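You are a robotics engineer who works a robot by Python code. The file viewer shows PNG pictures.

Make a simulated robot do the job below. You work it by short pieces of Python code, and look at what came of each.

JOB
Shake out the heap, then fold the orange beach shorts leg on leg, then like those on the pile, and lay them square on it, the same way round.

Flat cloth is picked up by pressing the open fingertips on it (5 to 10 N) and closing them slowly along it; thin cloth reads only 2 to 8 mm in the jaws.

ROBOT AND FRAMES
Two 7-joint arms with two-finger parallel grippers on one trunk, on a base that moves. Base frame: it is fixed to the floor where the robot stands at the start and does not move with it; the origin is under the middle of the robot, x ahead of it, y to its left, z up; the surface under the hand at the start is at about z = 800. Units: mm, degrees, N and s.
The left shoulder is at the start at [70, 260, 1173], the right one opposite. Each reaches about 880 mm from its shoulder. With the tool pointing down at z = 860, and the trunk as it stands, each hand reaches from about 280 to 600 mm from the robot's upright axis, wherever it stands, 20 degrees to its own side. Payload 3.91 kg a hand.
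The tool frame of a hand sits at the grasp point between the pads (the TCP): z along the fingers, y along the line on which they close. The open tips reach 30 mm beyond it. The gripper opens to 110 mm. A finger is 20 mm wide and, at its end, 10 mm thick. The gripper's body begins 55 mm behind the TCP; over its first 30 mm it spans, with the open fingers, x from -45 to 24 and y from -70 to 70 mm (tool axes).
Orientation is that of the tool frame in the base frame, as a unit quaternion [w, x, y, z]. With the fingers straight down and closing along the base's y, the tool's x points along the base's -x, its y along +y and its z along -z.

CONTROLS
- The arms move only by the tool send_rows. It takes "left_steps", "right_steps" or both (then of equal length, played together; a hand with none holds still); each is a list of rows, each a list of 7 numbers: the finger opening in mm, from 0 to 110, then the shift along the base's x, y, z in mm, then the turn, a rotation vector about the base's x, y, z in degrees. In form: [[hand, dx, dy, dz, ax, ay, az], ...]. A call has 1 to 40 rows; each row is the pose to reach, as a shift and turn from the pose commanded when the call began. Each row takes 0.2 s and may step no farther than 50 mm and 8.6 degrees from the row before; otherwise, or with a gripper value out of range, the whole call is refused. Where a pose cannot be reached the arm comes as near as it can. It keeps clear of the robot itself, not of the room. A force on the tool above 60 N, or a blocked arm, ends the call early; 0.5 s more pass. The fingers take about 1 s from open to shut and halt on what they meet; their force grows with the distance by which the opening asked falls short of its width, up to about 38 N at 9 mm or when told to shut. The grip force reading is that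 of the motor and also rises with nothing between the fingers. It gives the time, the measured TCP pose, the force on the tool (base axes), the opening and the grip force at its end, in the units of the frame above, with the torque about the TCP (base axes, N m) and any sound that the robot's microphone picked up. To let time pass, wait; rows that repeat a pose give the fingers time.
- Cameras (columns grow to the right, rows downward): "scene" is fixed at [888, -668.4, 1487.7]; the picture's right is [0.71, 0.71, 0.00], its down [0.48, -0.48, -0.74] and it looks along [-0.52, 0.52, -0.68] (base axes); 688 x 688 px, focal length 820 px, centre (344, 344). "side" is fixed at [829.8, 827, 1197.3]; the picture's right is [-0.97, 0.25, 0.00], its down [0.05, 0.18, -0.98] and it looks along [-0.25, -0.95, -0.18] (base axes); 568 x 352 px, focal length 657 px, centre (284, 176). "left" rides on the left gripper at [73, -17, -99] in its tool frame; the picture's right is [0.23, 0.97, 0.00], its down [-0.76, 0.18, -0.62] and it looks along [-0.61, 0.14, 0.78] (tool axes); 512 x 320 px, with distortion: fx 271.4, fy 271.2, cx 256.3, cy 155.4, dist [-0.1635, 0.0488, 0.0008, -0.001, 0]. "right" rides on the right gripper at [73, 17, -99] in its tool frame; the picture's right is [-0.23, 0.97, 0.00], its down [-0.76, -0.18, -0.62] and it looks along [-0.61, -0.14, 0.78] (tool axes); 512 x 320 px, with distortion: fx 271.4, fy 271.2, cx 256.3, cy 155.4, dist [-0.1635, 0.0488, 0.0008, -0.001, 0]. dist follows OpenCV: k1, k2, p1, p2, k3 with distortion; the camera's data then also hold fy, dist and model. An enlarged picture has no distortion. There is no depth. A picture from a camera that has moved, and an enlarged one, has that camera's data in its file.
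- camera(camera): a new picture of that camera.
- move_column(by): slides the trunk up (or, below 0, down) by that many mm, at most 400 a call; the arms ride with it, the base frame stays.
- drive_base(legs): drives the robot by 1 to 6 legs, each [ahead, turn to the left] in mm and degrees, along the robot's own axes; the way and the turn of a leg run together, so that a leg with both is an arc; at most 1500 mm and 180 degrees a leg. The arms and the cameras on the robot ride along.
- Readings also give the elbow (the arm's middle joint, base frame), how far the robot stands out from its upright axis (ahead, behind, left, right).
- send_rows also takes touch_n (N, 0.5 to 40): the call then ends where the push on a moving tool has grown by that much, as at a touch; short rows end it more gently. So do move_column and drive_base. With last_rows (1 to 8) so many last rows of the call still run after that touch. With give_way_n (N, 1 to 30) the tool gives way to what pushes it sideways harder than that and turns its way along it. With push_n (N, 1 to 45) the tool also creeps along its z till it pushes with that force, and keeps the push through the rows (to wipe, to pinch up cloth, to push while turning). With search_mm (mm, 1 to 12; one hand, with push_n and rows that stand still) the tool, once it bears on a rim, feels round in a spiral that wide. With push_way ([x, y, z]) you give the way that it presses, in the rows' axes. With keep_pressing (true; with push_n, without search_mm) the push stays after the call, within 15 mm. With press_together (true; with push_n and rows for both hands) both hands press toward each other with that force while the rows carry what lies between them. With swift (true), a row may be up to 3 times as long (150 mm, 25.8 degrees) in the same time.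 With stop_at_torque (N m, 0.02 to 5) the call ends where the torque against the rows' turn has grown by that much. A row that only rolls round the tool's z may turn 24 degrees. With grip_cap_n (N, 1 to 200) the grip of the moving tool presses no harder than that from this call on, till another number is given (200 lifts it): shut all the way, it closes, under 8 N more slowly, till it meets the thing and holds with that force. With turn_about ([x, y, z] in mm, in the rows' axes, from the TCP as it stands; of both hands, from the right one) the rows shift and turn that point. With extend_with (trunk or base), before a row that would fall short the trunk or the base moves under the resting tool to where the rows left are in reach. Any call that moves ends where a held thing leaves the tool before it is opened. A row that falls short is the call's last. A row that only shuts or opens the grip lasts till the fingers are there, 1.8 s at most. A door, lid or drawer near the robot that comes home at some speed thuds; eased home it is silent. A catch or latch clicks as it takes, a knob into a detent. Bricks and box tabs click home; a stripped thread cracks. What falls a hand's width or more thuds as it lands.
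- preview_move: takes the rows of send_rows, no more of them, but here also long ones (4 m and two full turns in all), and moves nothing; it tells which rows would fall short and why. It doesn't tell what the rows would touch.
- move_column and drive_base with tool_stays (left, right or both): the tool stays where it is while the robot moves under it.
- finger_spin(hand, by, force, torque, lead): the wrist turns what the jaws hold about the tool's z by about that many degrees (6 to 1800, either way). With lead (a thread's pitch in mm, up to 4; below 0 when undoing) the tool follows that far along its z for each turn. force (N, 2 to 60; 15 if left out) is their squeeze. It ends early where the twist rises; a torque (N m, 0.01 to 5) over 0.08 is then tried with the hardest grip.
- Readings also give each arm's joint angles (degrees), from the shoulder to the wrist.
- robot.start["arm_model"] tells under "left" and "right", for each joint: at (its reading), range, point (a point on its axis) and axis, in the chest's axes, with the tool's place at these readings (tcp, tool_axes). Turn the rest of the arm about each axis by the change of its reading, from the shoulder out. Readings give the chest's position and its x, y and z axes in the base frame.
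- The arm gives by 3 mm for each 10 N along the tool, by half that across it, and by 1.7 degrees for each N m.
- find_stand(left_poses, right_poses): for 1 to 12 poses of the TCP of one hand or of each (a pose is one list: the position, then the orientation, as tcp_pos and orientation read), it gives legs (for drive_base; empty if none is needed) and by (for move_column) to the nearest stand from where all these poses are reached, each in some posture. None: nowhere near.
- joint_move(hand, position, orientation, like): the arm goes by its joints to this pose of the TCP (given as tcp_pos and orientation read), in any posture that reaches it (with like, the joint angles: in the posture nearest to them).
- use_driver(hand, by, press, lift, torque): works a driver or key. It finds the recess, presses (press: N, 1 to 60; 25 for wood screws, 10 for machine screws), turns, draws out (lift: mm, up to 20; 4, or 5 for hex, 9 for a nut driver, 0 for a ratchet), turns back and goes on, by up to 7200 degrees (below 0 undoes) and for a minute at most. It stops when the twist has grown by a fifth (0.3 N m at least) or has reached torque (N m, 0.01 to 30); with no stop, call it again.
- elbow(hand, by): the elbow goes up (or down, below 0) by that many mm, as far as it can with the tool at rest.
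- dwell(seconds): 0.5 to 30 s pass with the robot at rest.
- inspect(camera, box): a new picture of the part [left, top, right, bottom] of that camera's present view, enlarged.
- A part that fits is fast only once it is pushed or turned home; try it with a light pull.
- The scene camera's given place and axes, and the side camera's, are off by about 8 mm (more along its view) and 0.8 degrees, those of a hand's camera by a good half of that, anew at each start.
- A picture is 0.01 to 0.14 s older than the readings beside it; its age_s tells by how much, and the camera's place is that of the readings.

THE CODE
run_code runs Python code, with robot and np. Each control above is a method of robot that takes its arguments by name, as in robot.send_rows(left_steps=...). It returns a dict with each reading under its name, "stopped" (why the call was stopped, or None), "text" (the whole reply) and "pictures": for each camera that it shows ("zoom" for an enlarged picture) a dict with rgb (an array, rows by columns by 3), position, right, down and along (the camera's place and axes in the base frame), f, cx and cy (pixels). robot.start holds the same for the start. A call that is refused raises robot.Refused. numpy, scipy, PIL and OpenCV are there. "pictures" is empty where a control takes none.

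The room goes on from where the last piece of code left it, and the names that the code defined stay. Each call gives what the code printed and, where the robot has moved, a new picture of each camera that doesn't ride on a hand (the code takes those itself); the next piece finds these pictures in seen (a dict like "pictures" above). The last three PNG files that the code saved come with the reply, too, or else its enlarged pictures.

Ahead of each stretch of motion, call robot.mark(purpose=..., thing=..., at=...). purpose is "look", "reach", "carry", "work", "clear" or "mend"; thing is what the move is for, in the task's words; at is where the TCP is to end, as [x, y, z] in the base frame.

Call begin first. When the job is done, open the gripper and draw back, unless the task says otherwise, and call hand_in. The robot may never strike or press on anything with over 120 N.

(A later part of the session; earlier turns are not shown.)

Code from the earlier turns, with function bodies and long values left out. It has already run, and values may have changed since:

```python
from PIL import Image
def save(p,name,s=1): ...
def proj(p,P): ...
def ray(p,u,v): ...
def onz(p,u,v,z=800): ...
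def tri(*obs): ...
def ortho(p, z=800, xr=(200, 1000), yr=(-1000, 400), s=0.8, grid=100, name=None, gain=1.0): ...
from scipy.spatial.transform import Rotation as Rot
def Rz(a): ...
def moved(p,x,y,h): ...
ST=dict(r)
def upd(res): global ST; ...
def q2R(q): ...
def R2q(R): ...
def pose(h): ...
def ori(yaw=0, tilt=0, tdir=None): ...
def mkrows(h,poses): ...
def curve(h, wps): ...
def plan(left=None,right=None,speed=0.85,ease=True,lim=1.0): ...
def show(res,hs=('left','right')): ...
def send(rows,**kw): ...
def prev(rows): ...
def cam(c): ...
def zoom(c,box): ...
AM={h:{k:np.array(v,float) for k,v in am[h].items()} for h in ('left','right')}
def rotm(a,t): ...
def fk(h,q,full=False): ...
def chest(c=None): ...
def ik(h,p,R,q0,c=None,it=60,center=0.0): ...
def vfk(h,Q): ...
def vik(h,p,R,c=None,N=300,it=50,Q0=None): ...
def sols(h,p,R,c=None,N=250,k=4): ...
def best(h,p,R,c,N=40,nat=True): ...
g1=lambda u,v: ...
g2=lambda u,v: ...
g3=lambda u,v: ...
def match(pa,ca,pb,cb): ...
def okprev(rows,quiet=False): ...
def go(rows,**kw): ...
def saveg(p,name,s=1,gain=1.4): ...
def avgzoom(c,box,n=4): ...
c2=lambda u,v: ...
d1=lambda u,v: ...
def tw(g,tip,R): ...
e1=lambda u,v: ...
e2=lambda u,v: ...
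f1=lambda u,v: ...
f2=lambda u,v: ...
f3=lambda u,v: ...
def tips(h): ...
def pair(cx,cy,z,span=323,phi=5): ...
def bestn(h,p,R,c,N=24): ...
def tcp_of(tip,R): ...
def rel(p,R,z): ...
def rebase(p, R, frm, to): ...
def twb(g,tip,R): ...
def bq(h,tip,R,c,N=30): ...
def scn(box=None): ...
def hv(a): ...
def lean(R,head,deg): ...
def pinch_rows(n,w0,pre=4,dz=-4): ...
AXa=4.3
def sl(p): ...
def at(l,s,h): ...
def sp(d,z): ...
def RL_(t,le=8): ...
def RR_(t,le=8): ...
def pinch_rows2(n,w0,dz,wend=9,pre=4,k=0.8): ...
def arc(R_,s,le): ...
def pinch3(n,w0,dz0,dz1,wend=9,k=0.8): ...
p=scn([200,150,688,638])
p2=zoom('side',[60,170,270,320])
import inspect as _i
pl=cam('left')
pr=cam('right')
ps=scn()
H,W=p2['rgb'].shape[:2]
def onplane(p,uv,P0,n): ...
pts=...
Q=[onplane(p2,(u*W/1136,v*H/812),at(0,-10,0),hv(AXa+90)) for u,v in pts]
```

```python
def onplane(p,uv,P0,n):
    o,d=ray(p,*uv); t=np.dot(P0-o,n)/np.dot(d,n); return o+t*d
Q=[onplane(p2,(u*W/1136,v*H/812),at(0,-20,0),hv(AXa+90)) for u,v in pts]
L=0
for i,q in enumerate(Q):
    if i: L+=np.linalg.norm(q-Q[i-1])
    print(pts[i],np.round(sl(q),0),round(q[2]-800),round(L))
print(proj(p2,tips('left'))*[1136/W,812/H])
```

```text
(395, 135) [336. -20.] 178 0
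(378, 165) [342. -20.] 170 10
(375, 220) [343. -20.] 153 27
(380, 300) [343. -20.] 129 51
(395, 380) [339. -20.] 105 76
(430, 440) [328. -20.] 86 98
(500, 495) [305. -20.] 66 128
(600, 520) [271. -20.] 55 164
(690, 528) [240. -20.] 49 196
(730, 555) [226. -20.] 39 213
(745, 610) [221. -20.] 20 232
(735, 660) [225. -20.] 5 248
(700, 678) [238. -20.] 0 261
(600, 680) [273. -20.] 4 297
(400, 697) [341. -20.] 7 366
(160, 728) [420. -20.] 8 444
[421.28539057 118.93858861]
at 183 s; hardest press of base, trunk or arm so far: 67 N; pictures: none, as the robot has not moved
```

```python
for cz in (1340,1310,1280,1250):
    c=[194.6,-219.2,cz,-4.6]
    print(cz)
    for l,h_,t in ((325,180,32),(385,120,32),(432,20,32),(432,20,40),(465,25,40)):
        print('  ',l,h_,t,bq('left',at(l,-33,h_),RL_(t),c),bq('right',at(l,-161,h_),RR_(t),c))
```

```text
1340
   325 180 32 (np.float64(19.42641211541722), array([ 30.,  -0., -37.,  99.,  -0., -96., -41.])) (np.float64(22.54804906934529), array([ 76.,  22., -88.,  94., -61., -37.,  54.]))
   385 120 32 (np.float64(30.442237888044396), array([  79.,    7., -106.,   74.,  -54.,  -35.,   72.])) (np.float64(37.11575913189962), array([  80.,   14., -109.,   75.,  -40.,  -24.,   48.]))
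   432 20 32 (np.float64(26.144168093117543), array([ 54.,   3., -71.,  46., -31., -44.,  14.])) (np.float64(26.261813512172534), array([ 60.,   3., -81.,  37., -33., -22.,   7.]))
   432 20 40 (np.float64(28.49444775450579), array([ 53.,   5., -79.,  52., -19., -47.,  15.])) (np.float64(30.893266189793316), array([ 57.,   8., -85.,  48., -21., -27.,   7.]))
   465 25 40 (np.float64(24.411760172533086), array([ 55.,   1., -78.,  41., -19., -41.,  12.])) (np.float64(23.220402597510628), array([ 56.,   0., -73.,  30., -21., -22.,  -7.]))
1310
   325 180 32 (np.float64(14.864639232858963), array([  31.,   -2.,  -33.,  101.,   -7., -100.,  -39.])) (np.float64(21.70686229619219), array([ 82.,  22., -93.,  97., -62., -33.,  60.]))
   385 120 32 (np.float64(27.507914428877953), array([  89.,    5., -119.,   79.,  -51.,  -27.,   85.])) (np.float64(36.24471721542063), array([ 79.,  16., -99.,  77., -48., -27.,  45.]))
   432 20 32 (np.float64(28.19612778446037), array([ 58.,   5., -74.,  51., -38., -45.,  24.])) (np.float64(29.317215438730457), array([ 60.,   6., -75.,  45., -37., -28.,   6.]))
   432 20 40 (np.float64(30.310894341502717), array([ 59.,   7., -86.,  58., -28., -48.,  30.])) (np.float64(33.533858922646154), array([ 58.,  11., -81.,  54., -25., -32.,   8.]))
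   465 25 40 (np.float64(27.290201196147848), array([ 56.,   4., -75.,  49., -24., -46.,  14.])) (np.float64(27.531555309402897), array([ 60.,   5., -80.,  40., -26., -25.,   4.]))
1280
   325 180 32 (np.float64(10.44619672291715), array([  35.,   -1.,  -38.,  103.,    7., -105.,  -48.])) (np.float64(28.66017102441858), array([  95.,   20., -107.,  100.,  -55.,  -26.,   69.]))
   385 120 32 (np.float64(20.87538611941698), array([  83.,    9., -100.,   80.,  -63.,  -34.,   77.])) (np.float64(37.22907020863333), array([  88.,   15., -110.,   81.,  -45.,  -21.,   55.]))
   432 20 32 (np.float64(29.556527588139886), array([ 60.,   7., -73.,  56., -44., -47.,  29.])) (np.float64(31.476295691143083), array([ 64.,   8., -80.,  51., -41., -28.,  14.]))
   432 20 40 (np.float64(32.02873380592476), array([ 57.,   9., -77.,  63., -32., -54.,  25.])) (np.float64(35.48326700266104), array([ 60.,  12., -81.,  60., -30., -34.,  12.]))
   465 25 40 (np.float64(29.24051397330722), array([ 59.,   6., -76.,  54., -30., -48.,  21.])) (np.float64(30.199588683947567), array([ 61.,   7., -76.,  47., -30., -30.,   4.]))
1250
   325 180 32 (np.float64(13.213057238776727), array([ 100.,    7., -108.,   99.,  -71.,  -25.,  103.])) (np.float64(25.74999702163842), array([  98.,   20., -106.,  101.,  -58.,  -23.,   71.]))
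   385 120 32 (np.float64(23.55234938969422), array([  92.,    7., -110.,   83.,  -60.,  -27.,   85.])) (np.float64(31.782193083469835), array([  94.,   14., -115.,   83.,  -44.,  -18.,   61.]))
   432 20 32 (np.float64(30.429829338054752), array([ 65.,   7., -77.,  59., -51., -45.,  39.])) (np.float64(33.00867835487205), array([ 68.,  10., -83.,  55., -45., -27.,  21.]))
   432 20 40 (np.float64(32.90019998454714), array([ 60.,  10., -76.,  67., -39., -55.,  31.])) (np.float64(36.942138656120264), array([ 64.,  14., -82.,  64., -34., -35.,  18.]))
   465 25 40 (np.float64(30.537999503593003), array([ 61.,   8., -73.,  58., -36., -51.,  24.])) (np.float64(32.20250469787386), array([ 66.,   9., -82.,  53., -34., -30.,  14.]))
at 183 s; hardest press of base, trunk or arm so far: 67 N; pictures: none, as the robot has not moved
```

```python
robot.mark(purpose='work',thing='orange beach shorts: fold the waistband over onto the legs',at=tcp_of(at(428,-97,30),RL_(32,0)).round(0).tolist())
res=upd(robot.move_column(by=-100,tool_stays='both')); show(res)
path=[(372,143,32),(410,88,33),(428,30,34)]
rows=plan(left=[tw(0,at(l,-33,h),RL_(t)) for l,h,t in path],right=[tw(0,at(l,-161,h),RR_(t)) for l,h,t in path],speed=0.5)
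res=go(rows)
def sidez(box,name,gain=1.3,s=2):
    p=zoom('side',box); saveg(p,name,s,gain); return p
p2=sidez([20,180,240,316],'a.png')
pl=cam('left'); pr=cam('right')
Image.fromarray(np.hstack([pl['rgb'],pr['rgb']])).resize((1536,480)).save('b.png')
```

```text
t 184.6 stopped None
left [786.7, -219.8, 1005.5] [0.237, 0.638, 0.716, 0.157] F [0.0, 0.2, -0.4] w 3.2 gf 9.7 q [95.3, 4.7, -115.8, 96.1, -62.5, -30.3, 101.5] el [665.0, 9.0, 1342.0]
right [796.1, -355.0, 1006.0] [-0.245, 0.689, -0.668, 0.138] F [-0.1, 0.1, -1.2] w 5.4 gf 24.3 q [84.1, 21.6, -97.8, 97.2, -58.8, -32.2, 61.4] el [596.0, -622.0, 1278.0]
base [194.6, -219.2, -4.6] chest [196.4, -217.7, 1319.8]
hardest press of base, trunk or arm so far: 67 N
stops so far: 1
8 rows: every row is in reach
t 186.8 stopped None
left [888.2, -212.7, 854.5] [0.247, 0.636, 0.712, 0.167] F [0.4, -0.4, 0.4] w 3.2 gf 9.7 q [76.1, -0.3, -122.6, 55.3, -36.3, -23.7, 69.5] el [646.0, -21.0, 1212.0]
right [898.0, -347.7, 854.0] [-0.263, 0.687, -0.661, 0.15] F [-0.5, 0.7, 0.2] w 5.4 gf 24.1 q [70.1, 7.6, -106.9, 52.4, -29.7, -18.1, 33.3] el [596.0, -531.0, 1182.0]
base [194.6, -219.2, -4.6] chest [196.3, -217.8, 1319.2]
left joints allow a turn about the tool's z of: [260.0, -240.0]
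right joints allow a turn about the tool's z of: [260.0, -240.0]
hardest press of base, trunk or arm so far: 67 N
stops so far: 1
at 187 s; hardest press of base, trunk or arm so far: 67 N; pictures: scene, side, a.png, b.png
```

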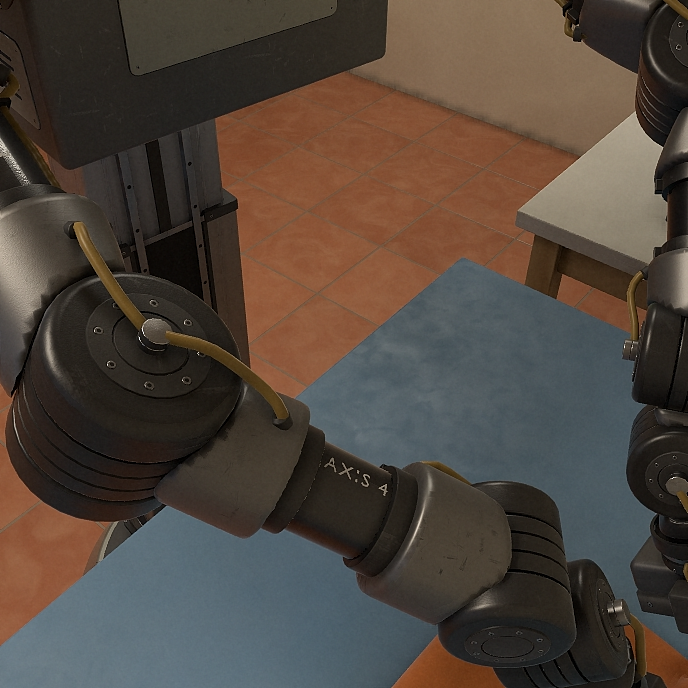

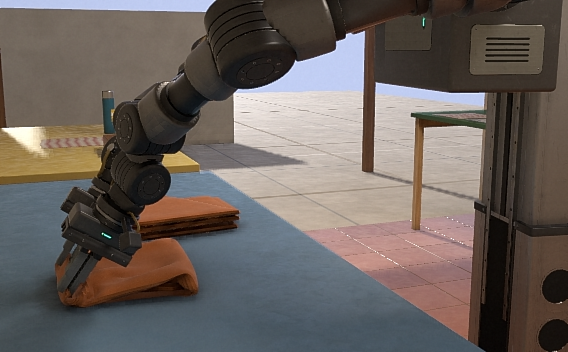

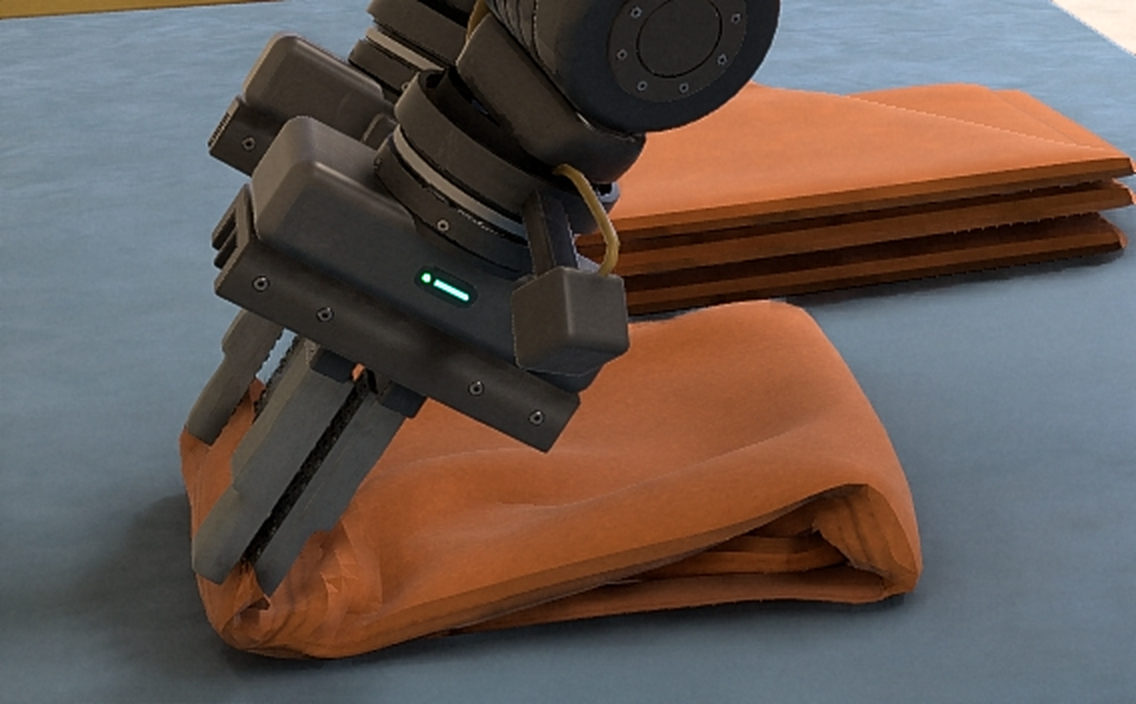

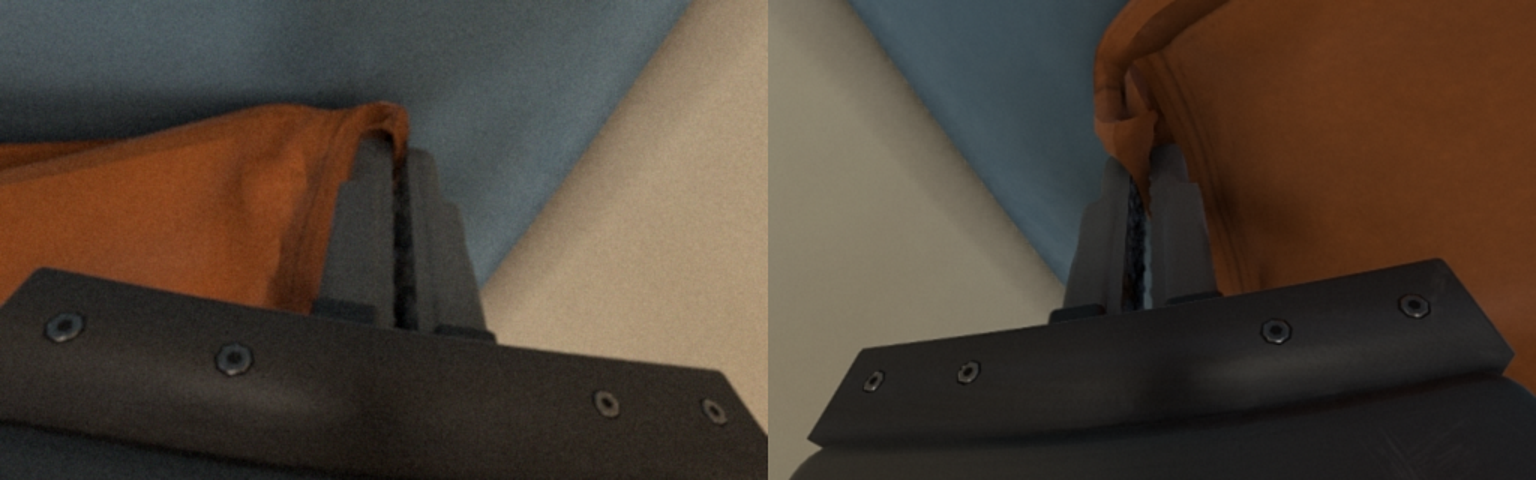

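```python
robot.mark(purpose='clear',thing='orange beach shorts: let the waistband go flat',at=tcp_of(at(485,-97,70),RL_(36,0)).round(0).tolist())
def both(seq,sL=-33,sR=-161):
    return {'left_steps':np.array(mkrows('left',[tw(g,at(l,sL,h),RL_(t)) for g,l,h,t in seq])).round(2).tolist(),
            'right_steps':np.array(mkrows('right',[tw(g,at(l,sR,h),RR_(t)) for g,l,h,t in seq])).round(2).tolist()}
seq=[(0,433,26,34),(0,440,22,34),(14,446,21,34),(18,454,22,34),(23,463,23,34),(28,472,25,35),(32,481,28,35),(36,487,42,36),(40,486,60,36),(40,483,70,36)]
rows=both(seq)
res=go(rows)
p2=sidez([10,180,230,316],'a.png')
pl=cam('left'); pr=cam('right')
Image.fromarray(np.hstack([pl['rgb'],pr['rgb']])).resize((1536,480)).save('b.png')
```

```text
10 rows: every row is in reach
t 189.3 stopped None
left [942.5, -207.9, 893.5] [0.259, 0.628, 0.711, 0.181] F [0.0, 0.6, 0.0] w 40.3 gf 0.1 q [77.9, -2.7, -121.1, 43.9, -36.6, -16.8, 64.1] el [647.0, -37.0, 1224.0]
right [953.1, -341.9, 893.8] [-0.269, 0.678, -0.664, 0.162] F [-0.1, -0.3, -0.4] w 39.6 gf 0.2 q [75.5, -1.4, -117.5, 35.8, -28.9, -4.3, 40.4] el [609.0, -475.0, 1210.0]
base [194.5, -219.2, -4.6] chest [196.8, -217.4, 1318.6]
left joints allow a turn about the tool's z of: [250.0, -250.0]
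right joints allow a turn about the tool's z of: [270.0, -240.0]
hardest press of base, trunk or arm so far: 67 N
stops so far: 1
at 189 s; hardest press of base, trunk or arm so far: 67 N; pictures: scene, side, a.png, b.png
```

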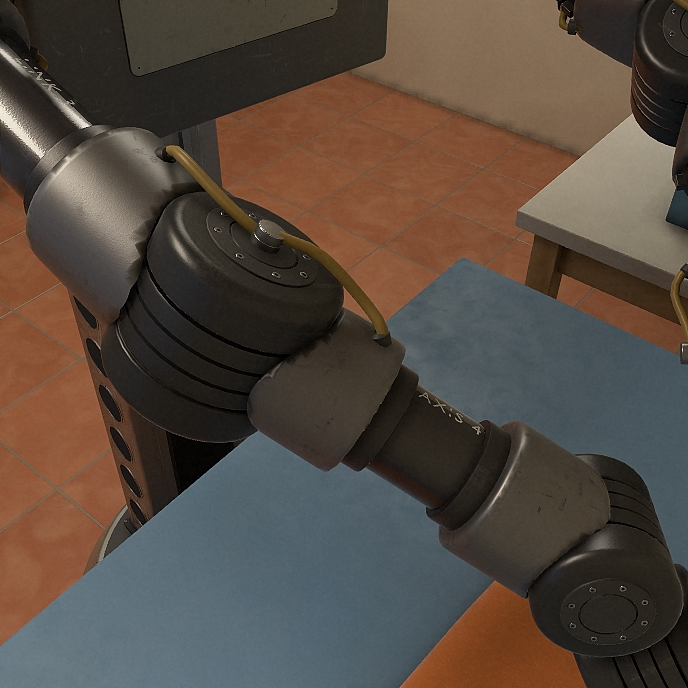

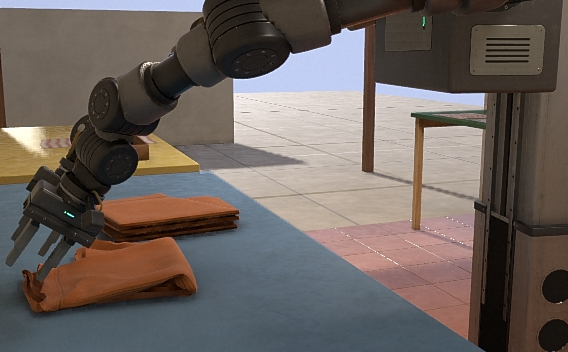

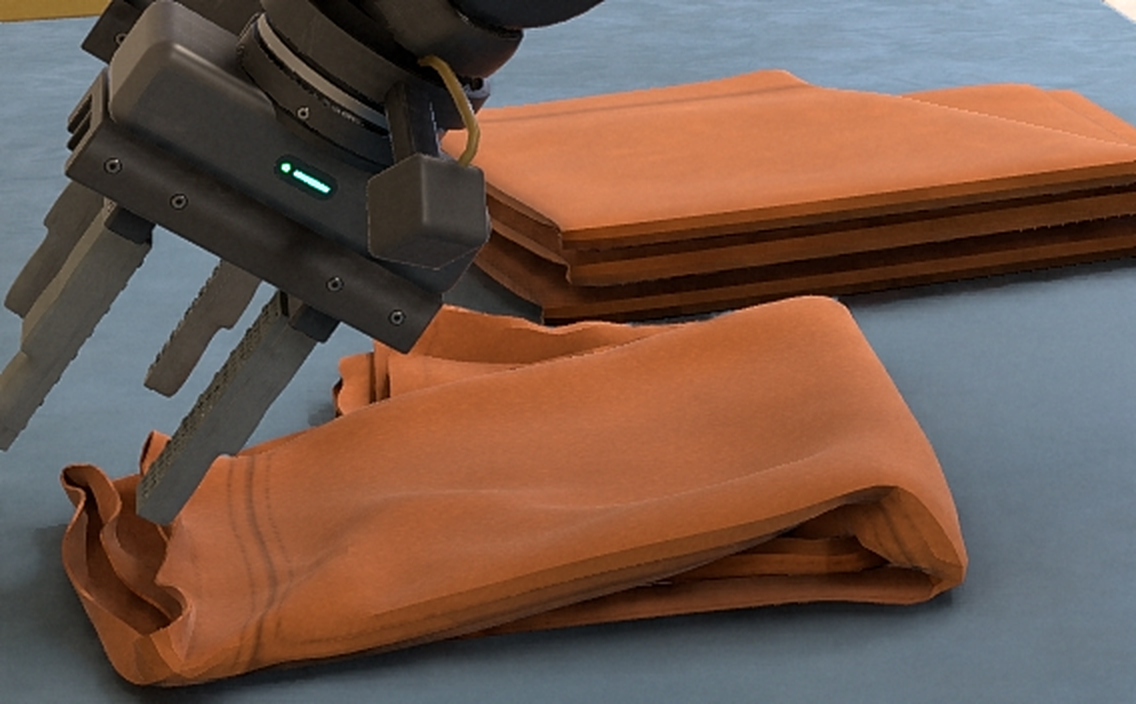

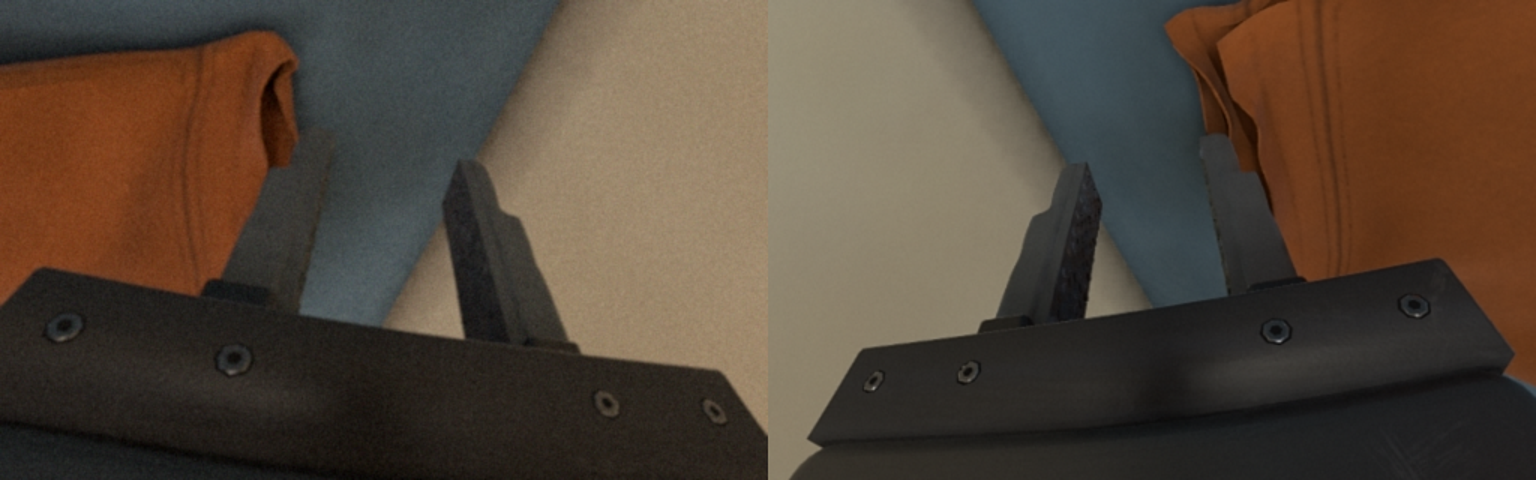

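```python
p3=sidez([10,250,110,312],'a.png',1.5)
W,H=568,352
for uv,s in (((150,685),-15),((960,585),-15),((70,470),-110),((185,610),-25)):
    q=onplane(p2,(uv[0]/2,uv[1]/2),at(0,s,0),hv(AXa+90)); print(uv,np.round(sl(q)),round(q[2]-800))
A=ortho(pl,812,(780,1020),(-420,-120),2.2,50,None,1.3); B=ortho(pr,812,(780,1020),(-480,-180),2.2,50,None,1.5)
Image.fromarray(np.hstack([np.array(A),np.array(B)])).save('b.png')
```

```text
(150, 685) [478. -15.] 4
(960, 585) [234. -15.] 5
(70, 470) [ 502. -110.] 43
(185, 610) [467. -25.] 22
at 189 s; hardest press of base, trunk or arm so far: 67 N; pictures: a.png, b.png
```

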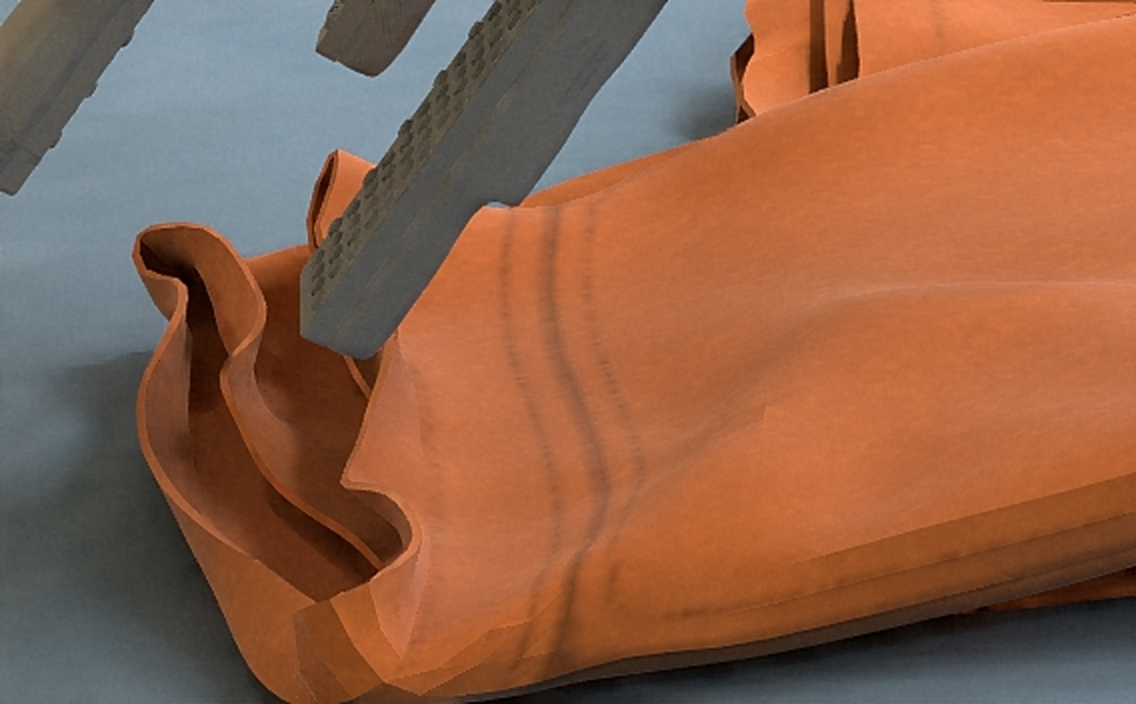

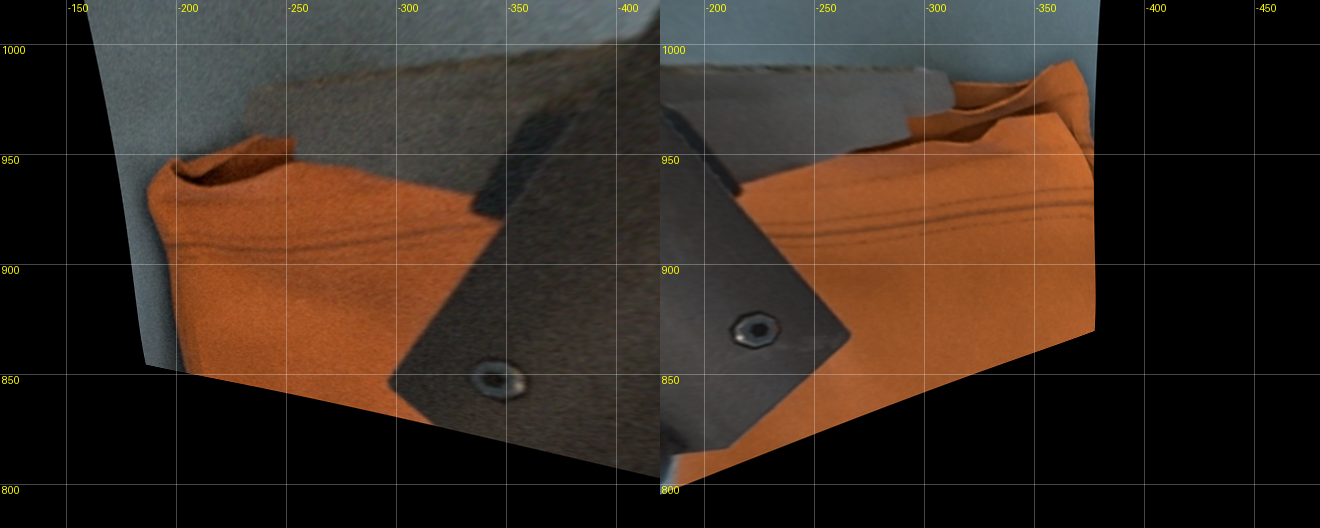

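```python
print(ST['stands out'])
P0=np.array([812,-546,0.]); PA=-76.7
def pat(l,s,h): return P0+l*hv(PA)+s*hv(PA+90)+[0,0,842+h]
def PL_(t,le=0): return lean(ori(PA-90,t,PA),PA,-le)
def PR_(t,le=0): return lean(ori(PA+90,t,PA),PA,le)
ps=cam('side')
for uv in ((481,150),(479,210),(476,300)):
    print(onplane(ps,uv,np.array([0,-150,0.]),np.array([0,1,0.])))
import time
t0=time.time()
print(bq('left',pat(285,-35,275),PL_(45),[250,-330,1400,-42]),time.time()-t0)
```

```text
[810.0, 280.0, 320.0, 330.0]
[ 231.99922725 -150.         1036.11828255]
[ 229.39278205 -150.          932.05592908]
[ 225.30309879 -150.          768.77527942]
(np.float64(35.65054251731509), array([ 81.,  13., -87.,  61., -41., -15.,   4.])) 0.01162409782409668
at 189 s; hardest press of base, trunk or arm so far: 67 N; pictures: none, as the robot has not moved
```

```python
print(onz(ps,200,172,800) if True else '')
out=[]
for bx in (210,250):
  for by in (-280,-330,-380,-430,-480):
    for hd in (-25,-32,-40,-48):
      for cz in (1340,1400):
        c=[bx,by,cz,hd]; ms=[]
        for (l,h,t) in ((285,280,42),(150,140,40),(15,22,36)):
            ms.append(bq('left',pat(l,-35,h),PL_(t),c,N=20)[0]); ms.append(bq('right',pat(l,-225,h),PR_(t),c,N=20)[0])
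        out.append((min(ms),c,np.round(ms)))
out.sort(key=lambda a:-a[0])
for o in out[:20]: print(round(o[0],1),o[1],o[2])
```

```text
[  552.88940492 -1363.96160412   800.        ]
14.8 [250, -280, 1400, -48] [35. 15. 51. 15. 54. 18.]
12.4 [210, -280, 1400, -48] [33. 19. 49. 19. 59. 12.]
11.2 [210, -280, 1340, -48] [33. 15. 47. 11. 50. 14.]
10.0 [250, -280, 1400, -40] [16. 10. 40. 10. 53. 15.]
9.2 [250, -330, 1400, -48] [44.  9. 52. 10. 48. 14.]
8.9 [210, -280, 1340, -40] [ 9. 12. 40.  9. 44.  9.]
8.8 [210, -280, 1400, -40] [ 9. 14. 40. 14. 53. 19.]
8.3 [210, -330, 1400, -48] [44. 15. 52. 15. 53.  8.]
8.2 [210, -330, 1400, -40] [27.  8. 47. 10. 53. 16.]
6.9 [210, -330, 1340, -48] [41.  9. 35.  7. 44. 10.]
6.9 [250, -280, 1340, -48] [35.  9. 47.  7. 44. 10.]
6.1 [250, -380, 1400, -48] [43.  6. 45.  6. 42.  9.]
5.7 [210, -380, 1400, -40] [38.  6. 50.  6. 54. 11.]
5.5 [250, -280, 1340, -40] [17.  8. 42.  7. 52.  6.]
5.0 [250, -330, 1400, -32] [13.  5. 36.  7. 50.  8.]
3.7 [250, -330, 1400, -40] [30.  4. 48.  6. 54. 12.]
3.5 [210, -380, 1400, -48] [40.  9. 50. 11. 47.  3.]
3.2 [210, -380, 1340, -48] [37.  3. 44.  3. 39.  5.]
3.1 [210, -330, 1400, -32] [ 6.  3. 35.  5. 49. 11.]
2.7 [210, -430, 1400, -40] [39.  5. 51.  3. 49.  5.]
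at 189 s; hardest press of base, trunk or arm so far: 67 N; pictures: none, as the robot has not moved
```

```python
out=[]
for bx,by in ((200,-220),(235,-250),(235,-290),(235,-330),(260,-280)):
    for hd in (-45,-50,-55):
      for le in (8,18):
       for cz in (1400,):
        c=[bx,by,cz,hd]; ms=[]
        for (l,h,t) in ((285,280,42),(150,140,40),(15,22,36)):
            ms.append(bq('left',pat(l,-35,h),PL_(t),c,N=20)[0]); ms.append(bq('right',pat(l,-225,h),PR_(t,le),c,N=20)[0])
        rel=Rot.from_euler('z',-hd,degrees=True).apply([pat(15,-225,0)-[bx,by,0],pat(285,-35,0)-[bx,by,0]])[:,:2].round()
        out.append((min(ms),c,le,np.round(ms),rel.tolist()))
out.sort(key=lambda a:-a[0])
for o in out[:16]: print(round(o[0],1),*o[1:])
print(AM['right']['range'])
```

```text
25.6 [260, -280, 1400, -50] 18 [37. 26. 52. 28. 51. 26.] [[471.0, 44.0], [797.0, 93.0]]
25.2 [235, -250, 1400, -50] 18 [30. 27. 51. 30. 58. 25.] [[510.0, 44.0], [837.0, 92.0]]
23.9 [235, -290, 1400, -45] 18 [30. 24. 49. 25. 57. 26.] [[484.0, 28.0], [813.0, 47.0]]
22.2 [260, -280, 1400, -45] 18 [29. 22. 48. 24. 55. 28.] [[473.0, 3.0], [803.0, 23.0]]
22.0 [235, -290, 1400, -50] 18 [39. 24. 52. 28. 53. 22.] [[479.0, 70.0], [806.0, 118.0]]
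21.7 [260, -280, 1400, -55] 18 [43. 22. 50. 26. 46. 22.] [[465.0, 85.0], [786.0, 162.0]]
20.4 [235, -250, 1400, -50] 8 [31. 23. 51. 25. 52. 20.] [[510.0, 44.0], [837.0, 92.0]]
20.4 [235, -250, 1400, -55] 18 [41. 23. 50. 24. 54. 20.] [[504.0, 88.0], [825.0, 165.0]]
19.6 [260, -280, 1400, -50] 8 [39. 20. 45. 20. 51. 22.] [[471.0, 44.0], [797.0, 93.0]]
18.9 [235, -330, 1400, -45] 18 [39. 19. 51. 21. 52. 23.] [[455.0, 56.0], [785.0, 76.0]]
18.2 [235, -330, 1400, -50] 18 [44. 22. 53. 24. 48. 18.] [[449.0, 95.0], [775.0, 144.0]]
17.7 [235, -290, 1400, -50] 8 [34. 21. 52. 21. 53. 18.] [[479.0, 70.0], [806.0, 118.0]]
17.5 [235, -290, 1400, -55] 18 [45. 20. 53. 23. 49. 17.] [[471.0, 111.0], [793.0, 188.0]]
17.4 [260, -280, 1400, -55] 8 [39. 19. 50. 22. 47. 17.] [[465.0, 85.0], [786.0, 162.0]]
17.3 [235, -290, 1400, -45] 8 [30. 17. 50. 18. 52. 22.] [[484.0, 28.0], [813.0, 47.0]]
16.7 [235, -250, 1400, -45] 8 [17. 23. 43. 23. 55. 26.] [[512.0, -1.0], [841.0, 19.0]]
[[ -66.  170.]
 [ -23.  147.]
 [-147.  147.]
 [   2.  144.]
 [ -84.   84.]
 [-115.  115.]
 [-172.  172.]]
at 189 s; hardest press of base, trunk or arm so far: 67 N; pictures: none, as the robot has not moved
```

```python
for cz in (1320,1400):
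    c=[194.6,-219.2,cz,-4.6]
    for l,h_,t in ((235,110,30),(238,22,30),(238,22,36),(300,150,40)):
        print(cz,l,h_,t,bq('left',at(l,-50,h_),RL_(t,4),c),bq('right',at(l,-235,h_),RR_(t,10),c))
c=[250,-247,1400,-50]
for (l,h,t) in ((290,290,48),(150,140,42),(15,22,36)):
    print(l,h,t,bq('left',pat(l,-35,h),PL_(t,4),c),bq('right',pat(l,-225,h),PR_(t,10),c))
```

```text
1320 235 110 30 (np.float64(14.988310916097277), array([  28.,    4.,  -54.,  104.,   -0., -100.,  -26.])) (np.float64(32.92907461300193), array([  79.,   37., -109.,  111.,  -43.,  -38.,   54.]))
1320 238 22 30 (np.float64(29.545038691577318), array([ 30.,   7., -57.,  90., -37., -85.,  13.])) (np.float64(45.15862740998675), array([ 56.,  37., -90.,  99., -36., -41.,  29.]))
1320 238 22 36 (np.float64(31.830705249888027), array([ 38.,   9., -72.,  91., -38., -83.,  29.])) (np.float64(43.70890285361419), array([ 16.,  25., -31., 100., -39., -56., -17.]))
1320 300 150 40 (np.float64(19.822054859493605), array([ 37.,   7., -59., 101.,  -1., -95., -20.])) (np.float64(37.92988385829631), array([ 70.,  37., -89., 106., -44., -44.,  41.]))
1400 235 110 30 (np.float64(28.481600120590514), array([ 30.,   6., -54.,  92., -42., -87.,  16.])) (np.float64(43.41685954039516), array([ 52.,  37., -82., 100., -41., -43.,  28.]))
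1400 238 22 30 (np.float64(30.9345618105148), array([ 34.,   8., -74.,  78., -18., -71.,  11.])) (np.float64(56.047607530346724), array([ 44.,  33., -85.,  86., -24., -38.,  12.]))
1400 238 22 36 (np.float64(31.686778445630516), array([ 37.,   9., -86.,  79.,  -4., -72.,   9.])) (np.float64(56.508282691461034), array([ 37.,  34., -80.,  87., -12., -40.,  -0.]))
1400 300 150 40 (np.float64(32.28551850659808), array([ 42.,   9., -66.,  89., -34., -83.,  19.])) (np.float64(47.338915391091106), array([ 39.,  33., -57.,  97., -37., -50.,   5.]))
290 290 48 (np.float64(35.05036298437648), array([ 83.,  12., -90.,  48., -36.,  -7.,   6.])) (np.float64(27.575828672793715), array([ 58.,   5., -48.,  74., -36., -87.,  17.]))
150 140 42 (np.float64(51.522357720897446), array([ 70.,  29., -95.,  77., -28., -20.,   8.])) (np.float64(26.420860822885942), array([ 47.,   3., -63.,  80., -46., -89.,  44.]))
15 22 36 (np.float64(57.96286096682414), array([ 45.,  38., -78.,  86., -26., -28., -10.])) (np.float64(23.957712930649414), array([ 37.,   1., -85.,  79.,  -5., -87.,  27.]))
at 189 s; hardest press of base, trunk or arm so far: 67 N; pictures: none, as the robot has not moved
```

```python
robot.mark(purpose='reach',thing='orange beach shorts: both ends of the cross fold',at=tcp_of(at(225,-140,135),RL_(30,0)).round(0).tolist())
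res=upd(robot.move_column(by=80)); show(res)
rows=plan(left=[tw(55,at(330,-42,160),RL_(33,6)),tw(75,at(205,-48,135),RL_(30,4))],right=[tw(55,at(330,-205,160),RR_(33,9)),tw(75,at(205,-238,135),RR_(30,10))],speed=0.8)
res=go(rows)
pl=cam('left'); pr=cam('right')
Image.fromarray(np.hstack([pl['rgb'],pr['rgb']])).resize((1536,480)).save('a.png')
A=ortho(pl,820,(620,1020),(-560,-140),1.7,50,None,1.3); B=ortho(pr,820,(620,1020),(-560,-140),1.7,50,None,1.5)
Image.fromarray(np.hstack([np.array(A),np.array(B)])).save('b.png')
p2=sidez([10,190,230,326],'c.png')
```

```text
t 190.8 stopped None
left [942.4, -208.5, 973.0] [0.259, 0.628, 0.711, 0.181] F [0.4, 0.0, 0.0] w 40.3 gf 0.1 q [78.1, -3.1, -122.4, 43.9, -36.3, -16.1, 65.2] el [647.0, -39.0, 1305.0]
right [952.8, -342.0, 972.8] [-0.269, 0.678, -0.664, 0.162] F [-0.3, -0.7, -0.4] w 39.6 gf 0.1 q [75.2, -1.4, -116.5, 35.4, -29.2, -4.5, 39.4] el [608.0, -474.0, 1289.0]
base [194.5, -219.2, -4.6] chest [196.8, -217.7, 1398.8]
hardest press of base, trunk or arm so far: 67 N
stops so far: 1
8 rows: every row is in reach
t 193.1 stopped None
left [669.0, -245.4, 961.2] [0.201, 0.65, 0.714, 0.167] F [0.2, 0.5, 0.0] w 75.2 gf 0.1 q [78.9, -6.4, -120.1, 96.5, -72.3, -43.3, 117.2] el [643.0, -61.0, 1311.0]
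right [683.7, -442.0, 961.3] [-0.248, 0.691, -0.67, 0.114] F [-0.2, -0.2, -0.1] w 75.6 gf 0.1 q [77.8, 36.3, -121.0, 111.1, -26.9, -41.8, 48.1] el [538.0, -709.0, 1315.0]
base [194.6, -219.2, -4.6] chest [196.6, -217.4, 1398.3]
left joints allow a turn about the tool's z of: [300.0, -60.0]
right joints allow a turn about the tool's z of: [140.0, -230.0]
hardest press of base, trunk or arm so far: 67 N
stops so far: 1
at 193 s; hardest press of base, trunk or arm so far: 67 N; pictures: scene, side, a.png, b.png, c.png
```

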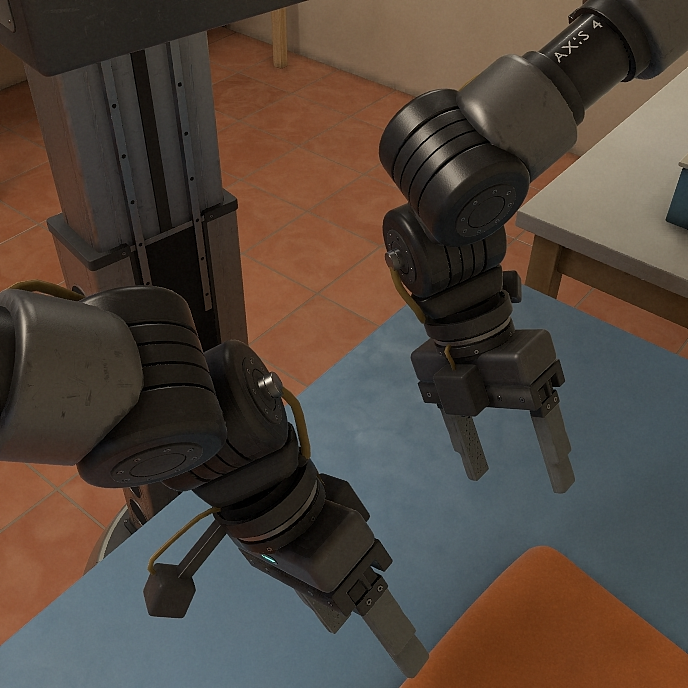

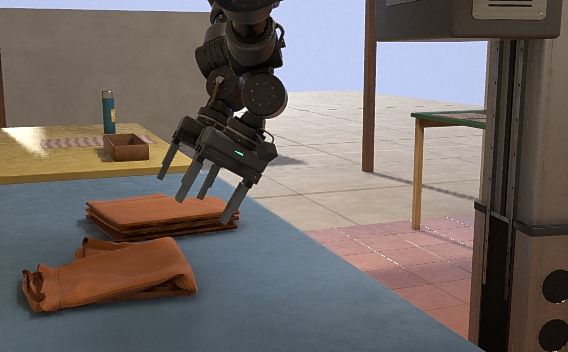

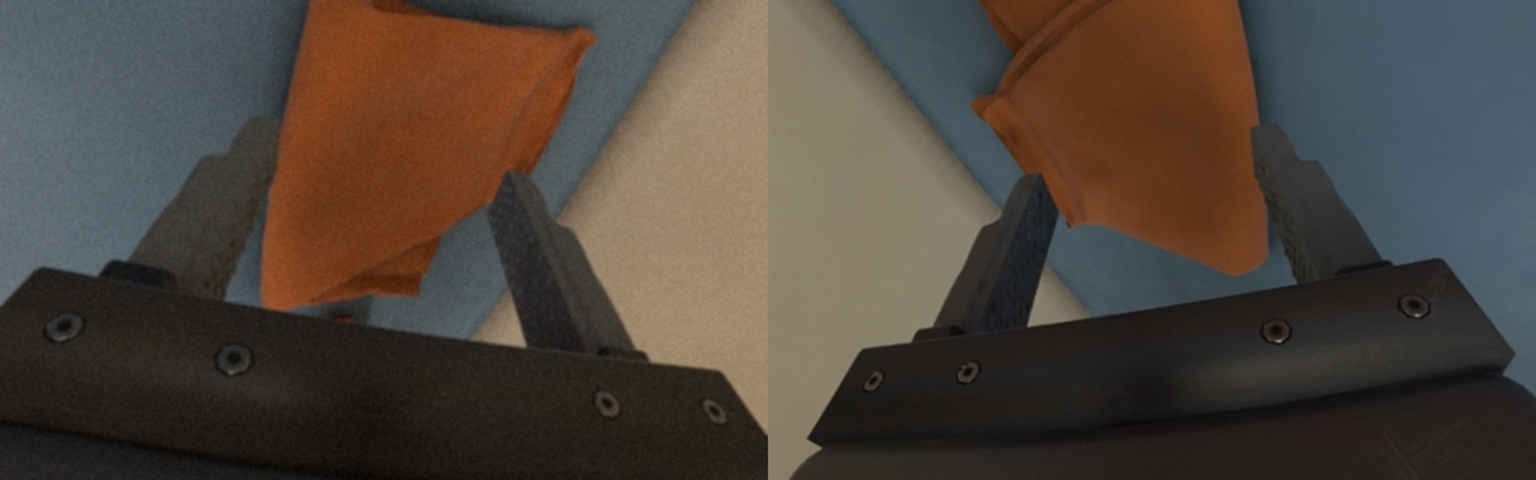

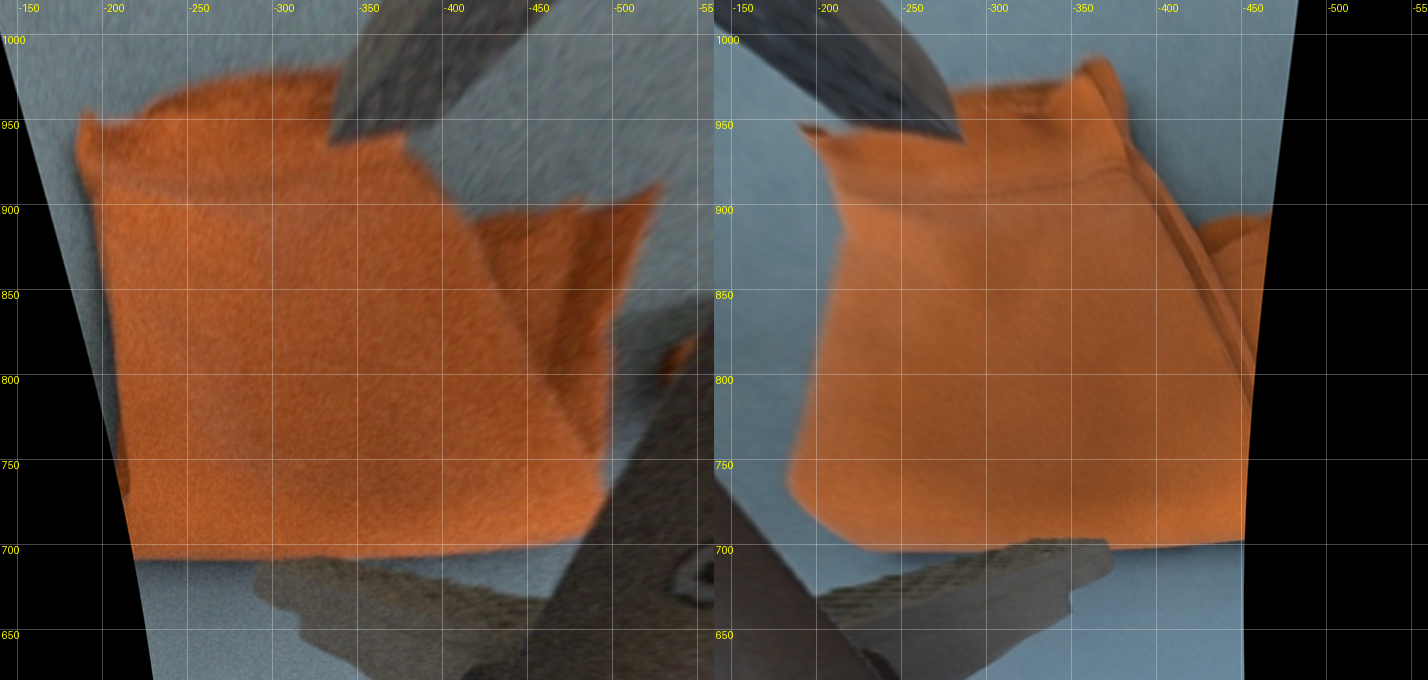

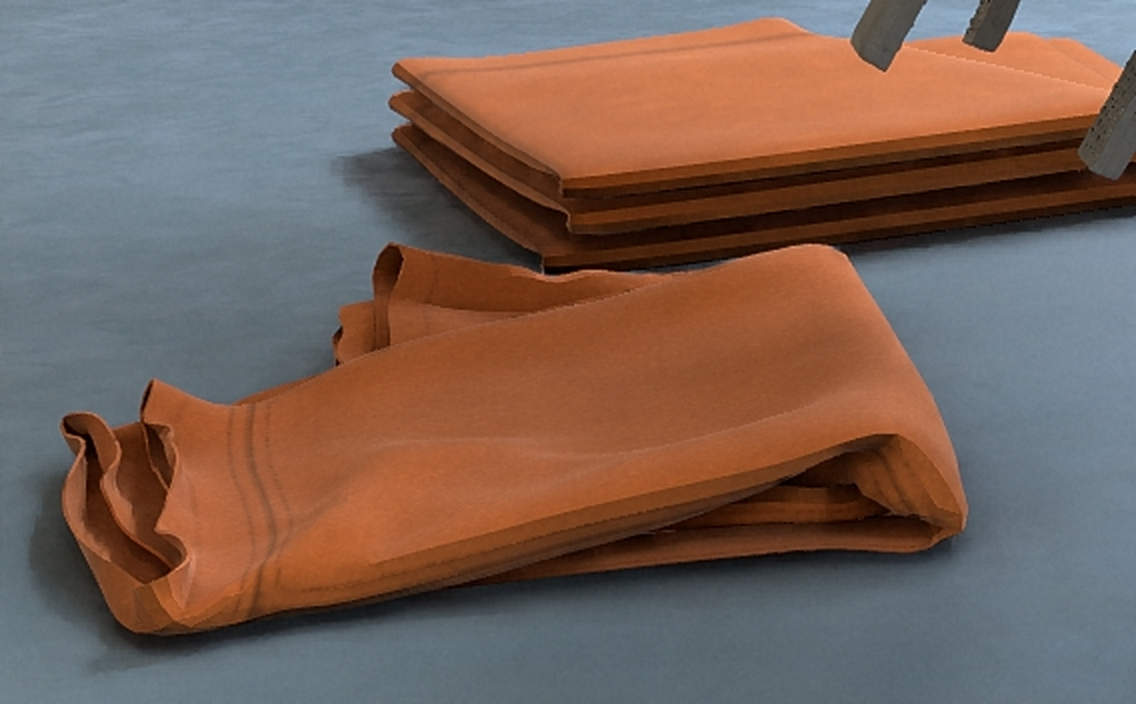

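```python
APX={'left':np.array([694,-252,800.]),'right':np.array([700,-440,800.])}
LE={'left':4,'right':10}
def Rp(h,t): return RL_(t,LE[h]) if h=='left' else RR_(t,LE[h])
def fp(h,w,lf,hf,t=20):
    # tips centre from the front finger's inner corner (lf ahead of the fold's apex, hf above the table)
    a=np.radians(t); return APX[h]+(lf-w/2*np.cos(a))*hv(AXa)+[0,0,hf-w/2*np.sin(a)+10*np.sin(np.radians(LE[h]))]
robot.mark(purpose='reach',thing='orange beach shorts: both ends of the cross fold',at=tcp_of(fp('left',56,38,24),Rp('left',20)).round(0).tolist())
w={h:[tw(60,fp(h,60,30,70,22),Rp(h,22)),tw(56,fp(h,56,38,24.5),Rp(h,20))] for h in ('left','right')}
rows=plan(**w,speed=0.45)
res=go(rows)
pl=cam('left'); pr=cam('right')
Image.fromarray(np.hstack([pl['rgb'],pr['rgb']])).resize((1536,480)).save('a.png')
p2=sidez([110,215,250,302],'c.png')
```

```text
6 rows: every row is in reach
t 194.8 stopped None
left [694.8, -250.1, 844.3] [0.146, 0.665, 0.725, 0.106] F [-0.1, 0.4, 0.3] w 56.2 gf 0.1 q [67.6, -4.9, -123.8, 71.5, -48.3, -32.1, 86.8] el [621.0, -49.0, 1239.1]
right [701.5, -444.6, 844.5] [-0.183, 0.709, -0.679, 0.054] F [-0.3, -0.3, -0.1] w 56.2 gf 0.1 q [68.0, 27.4, -122.1, 85.5, -24.1, -23.6, 42.6] el [549.0, -658.0, 1252.0]
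base [194.5, -219.2, -4.6] chest [196.3, -217.5, 1397.9]
left joints allow a turn about the tool's z of: [270.0, -230.0]
right joints allow a turn about the tool's z of: [260.0, -230.0]
hardest press of base, trunk or arm so far: 67 N
stops so far: 1
at 195 s; hardest press of base, trunk or arm so far: 67 N; pictures: scene, side, a.png, c.png
```

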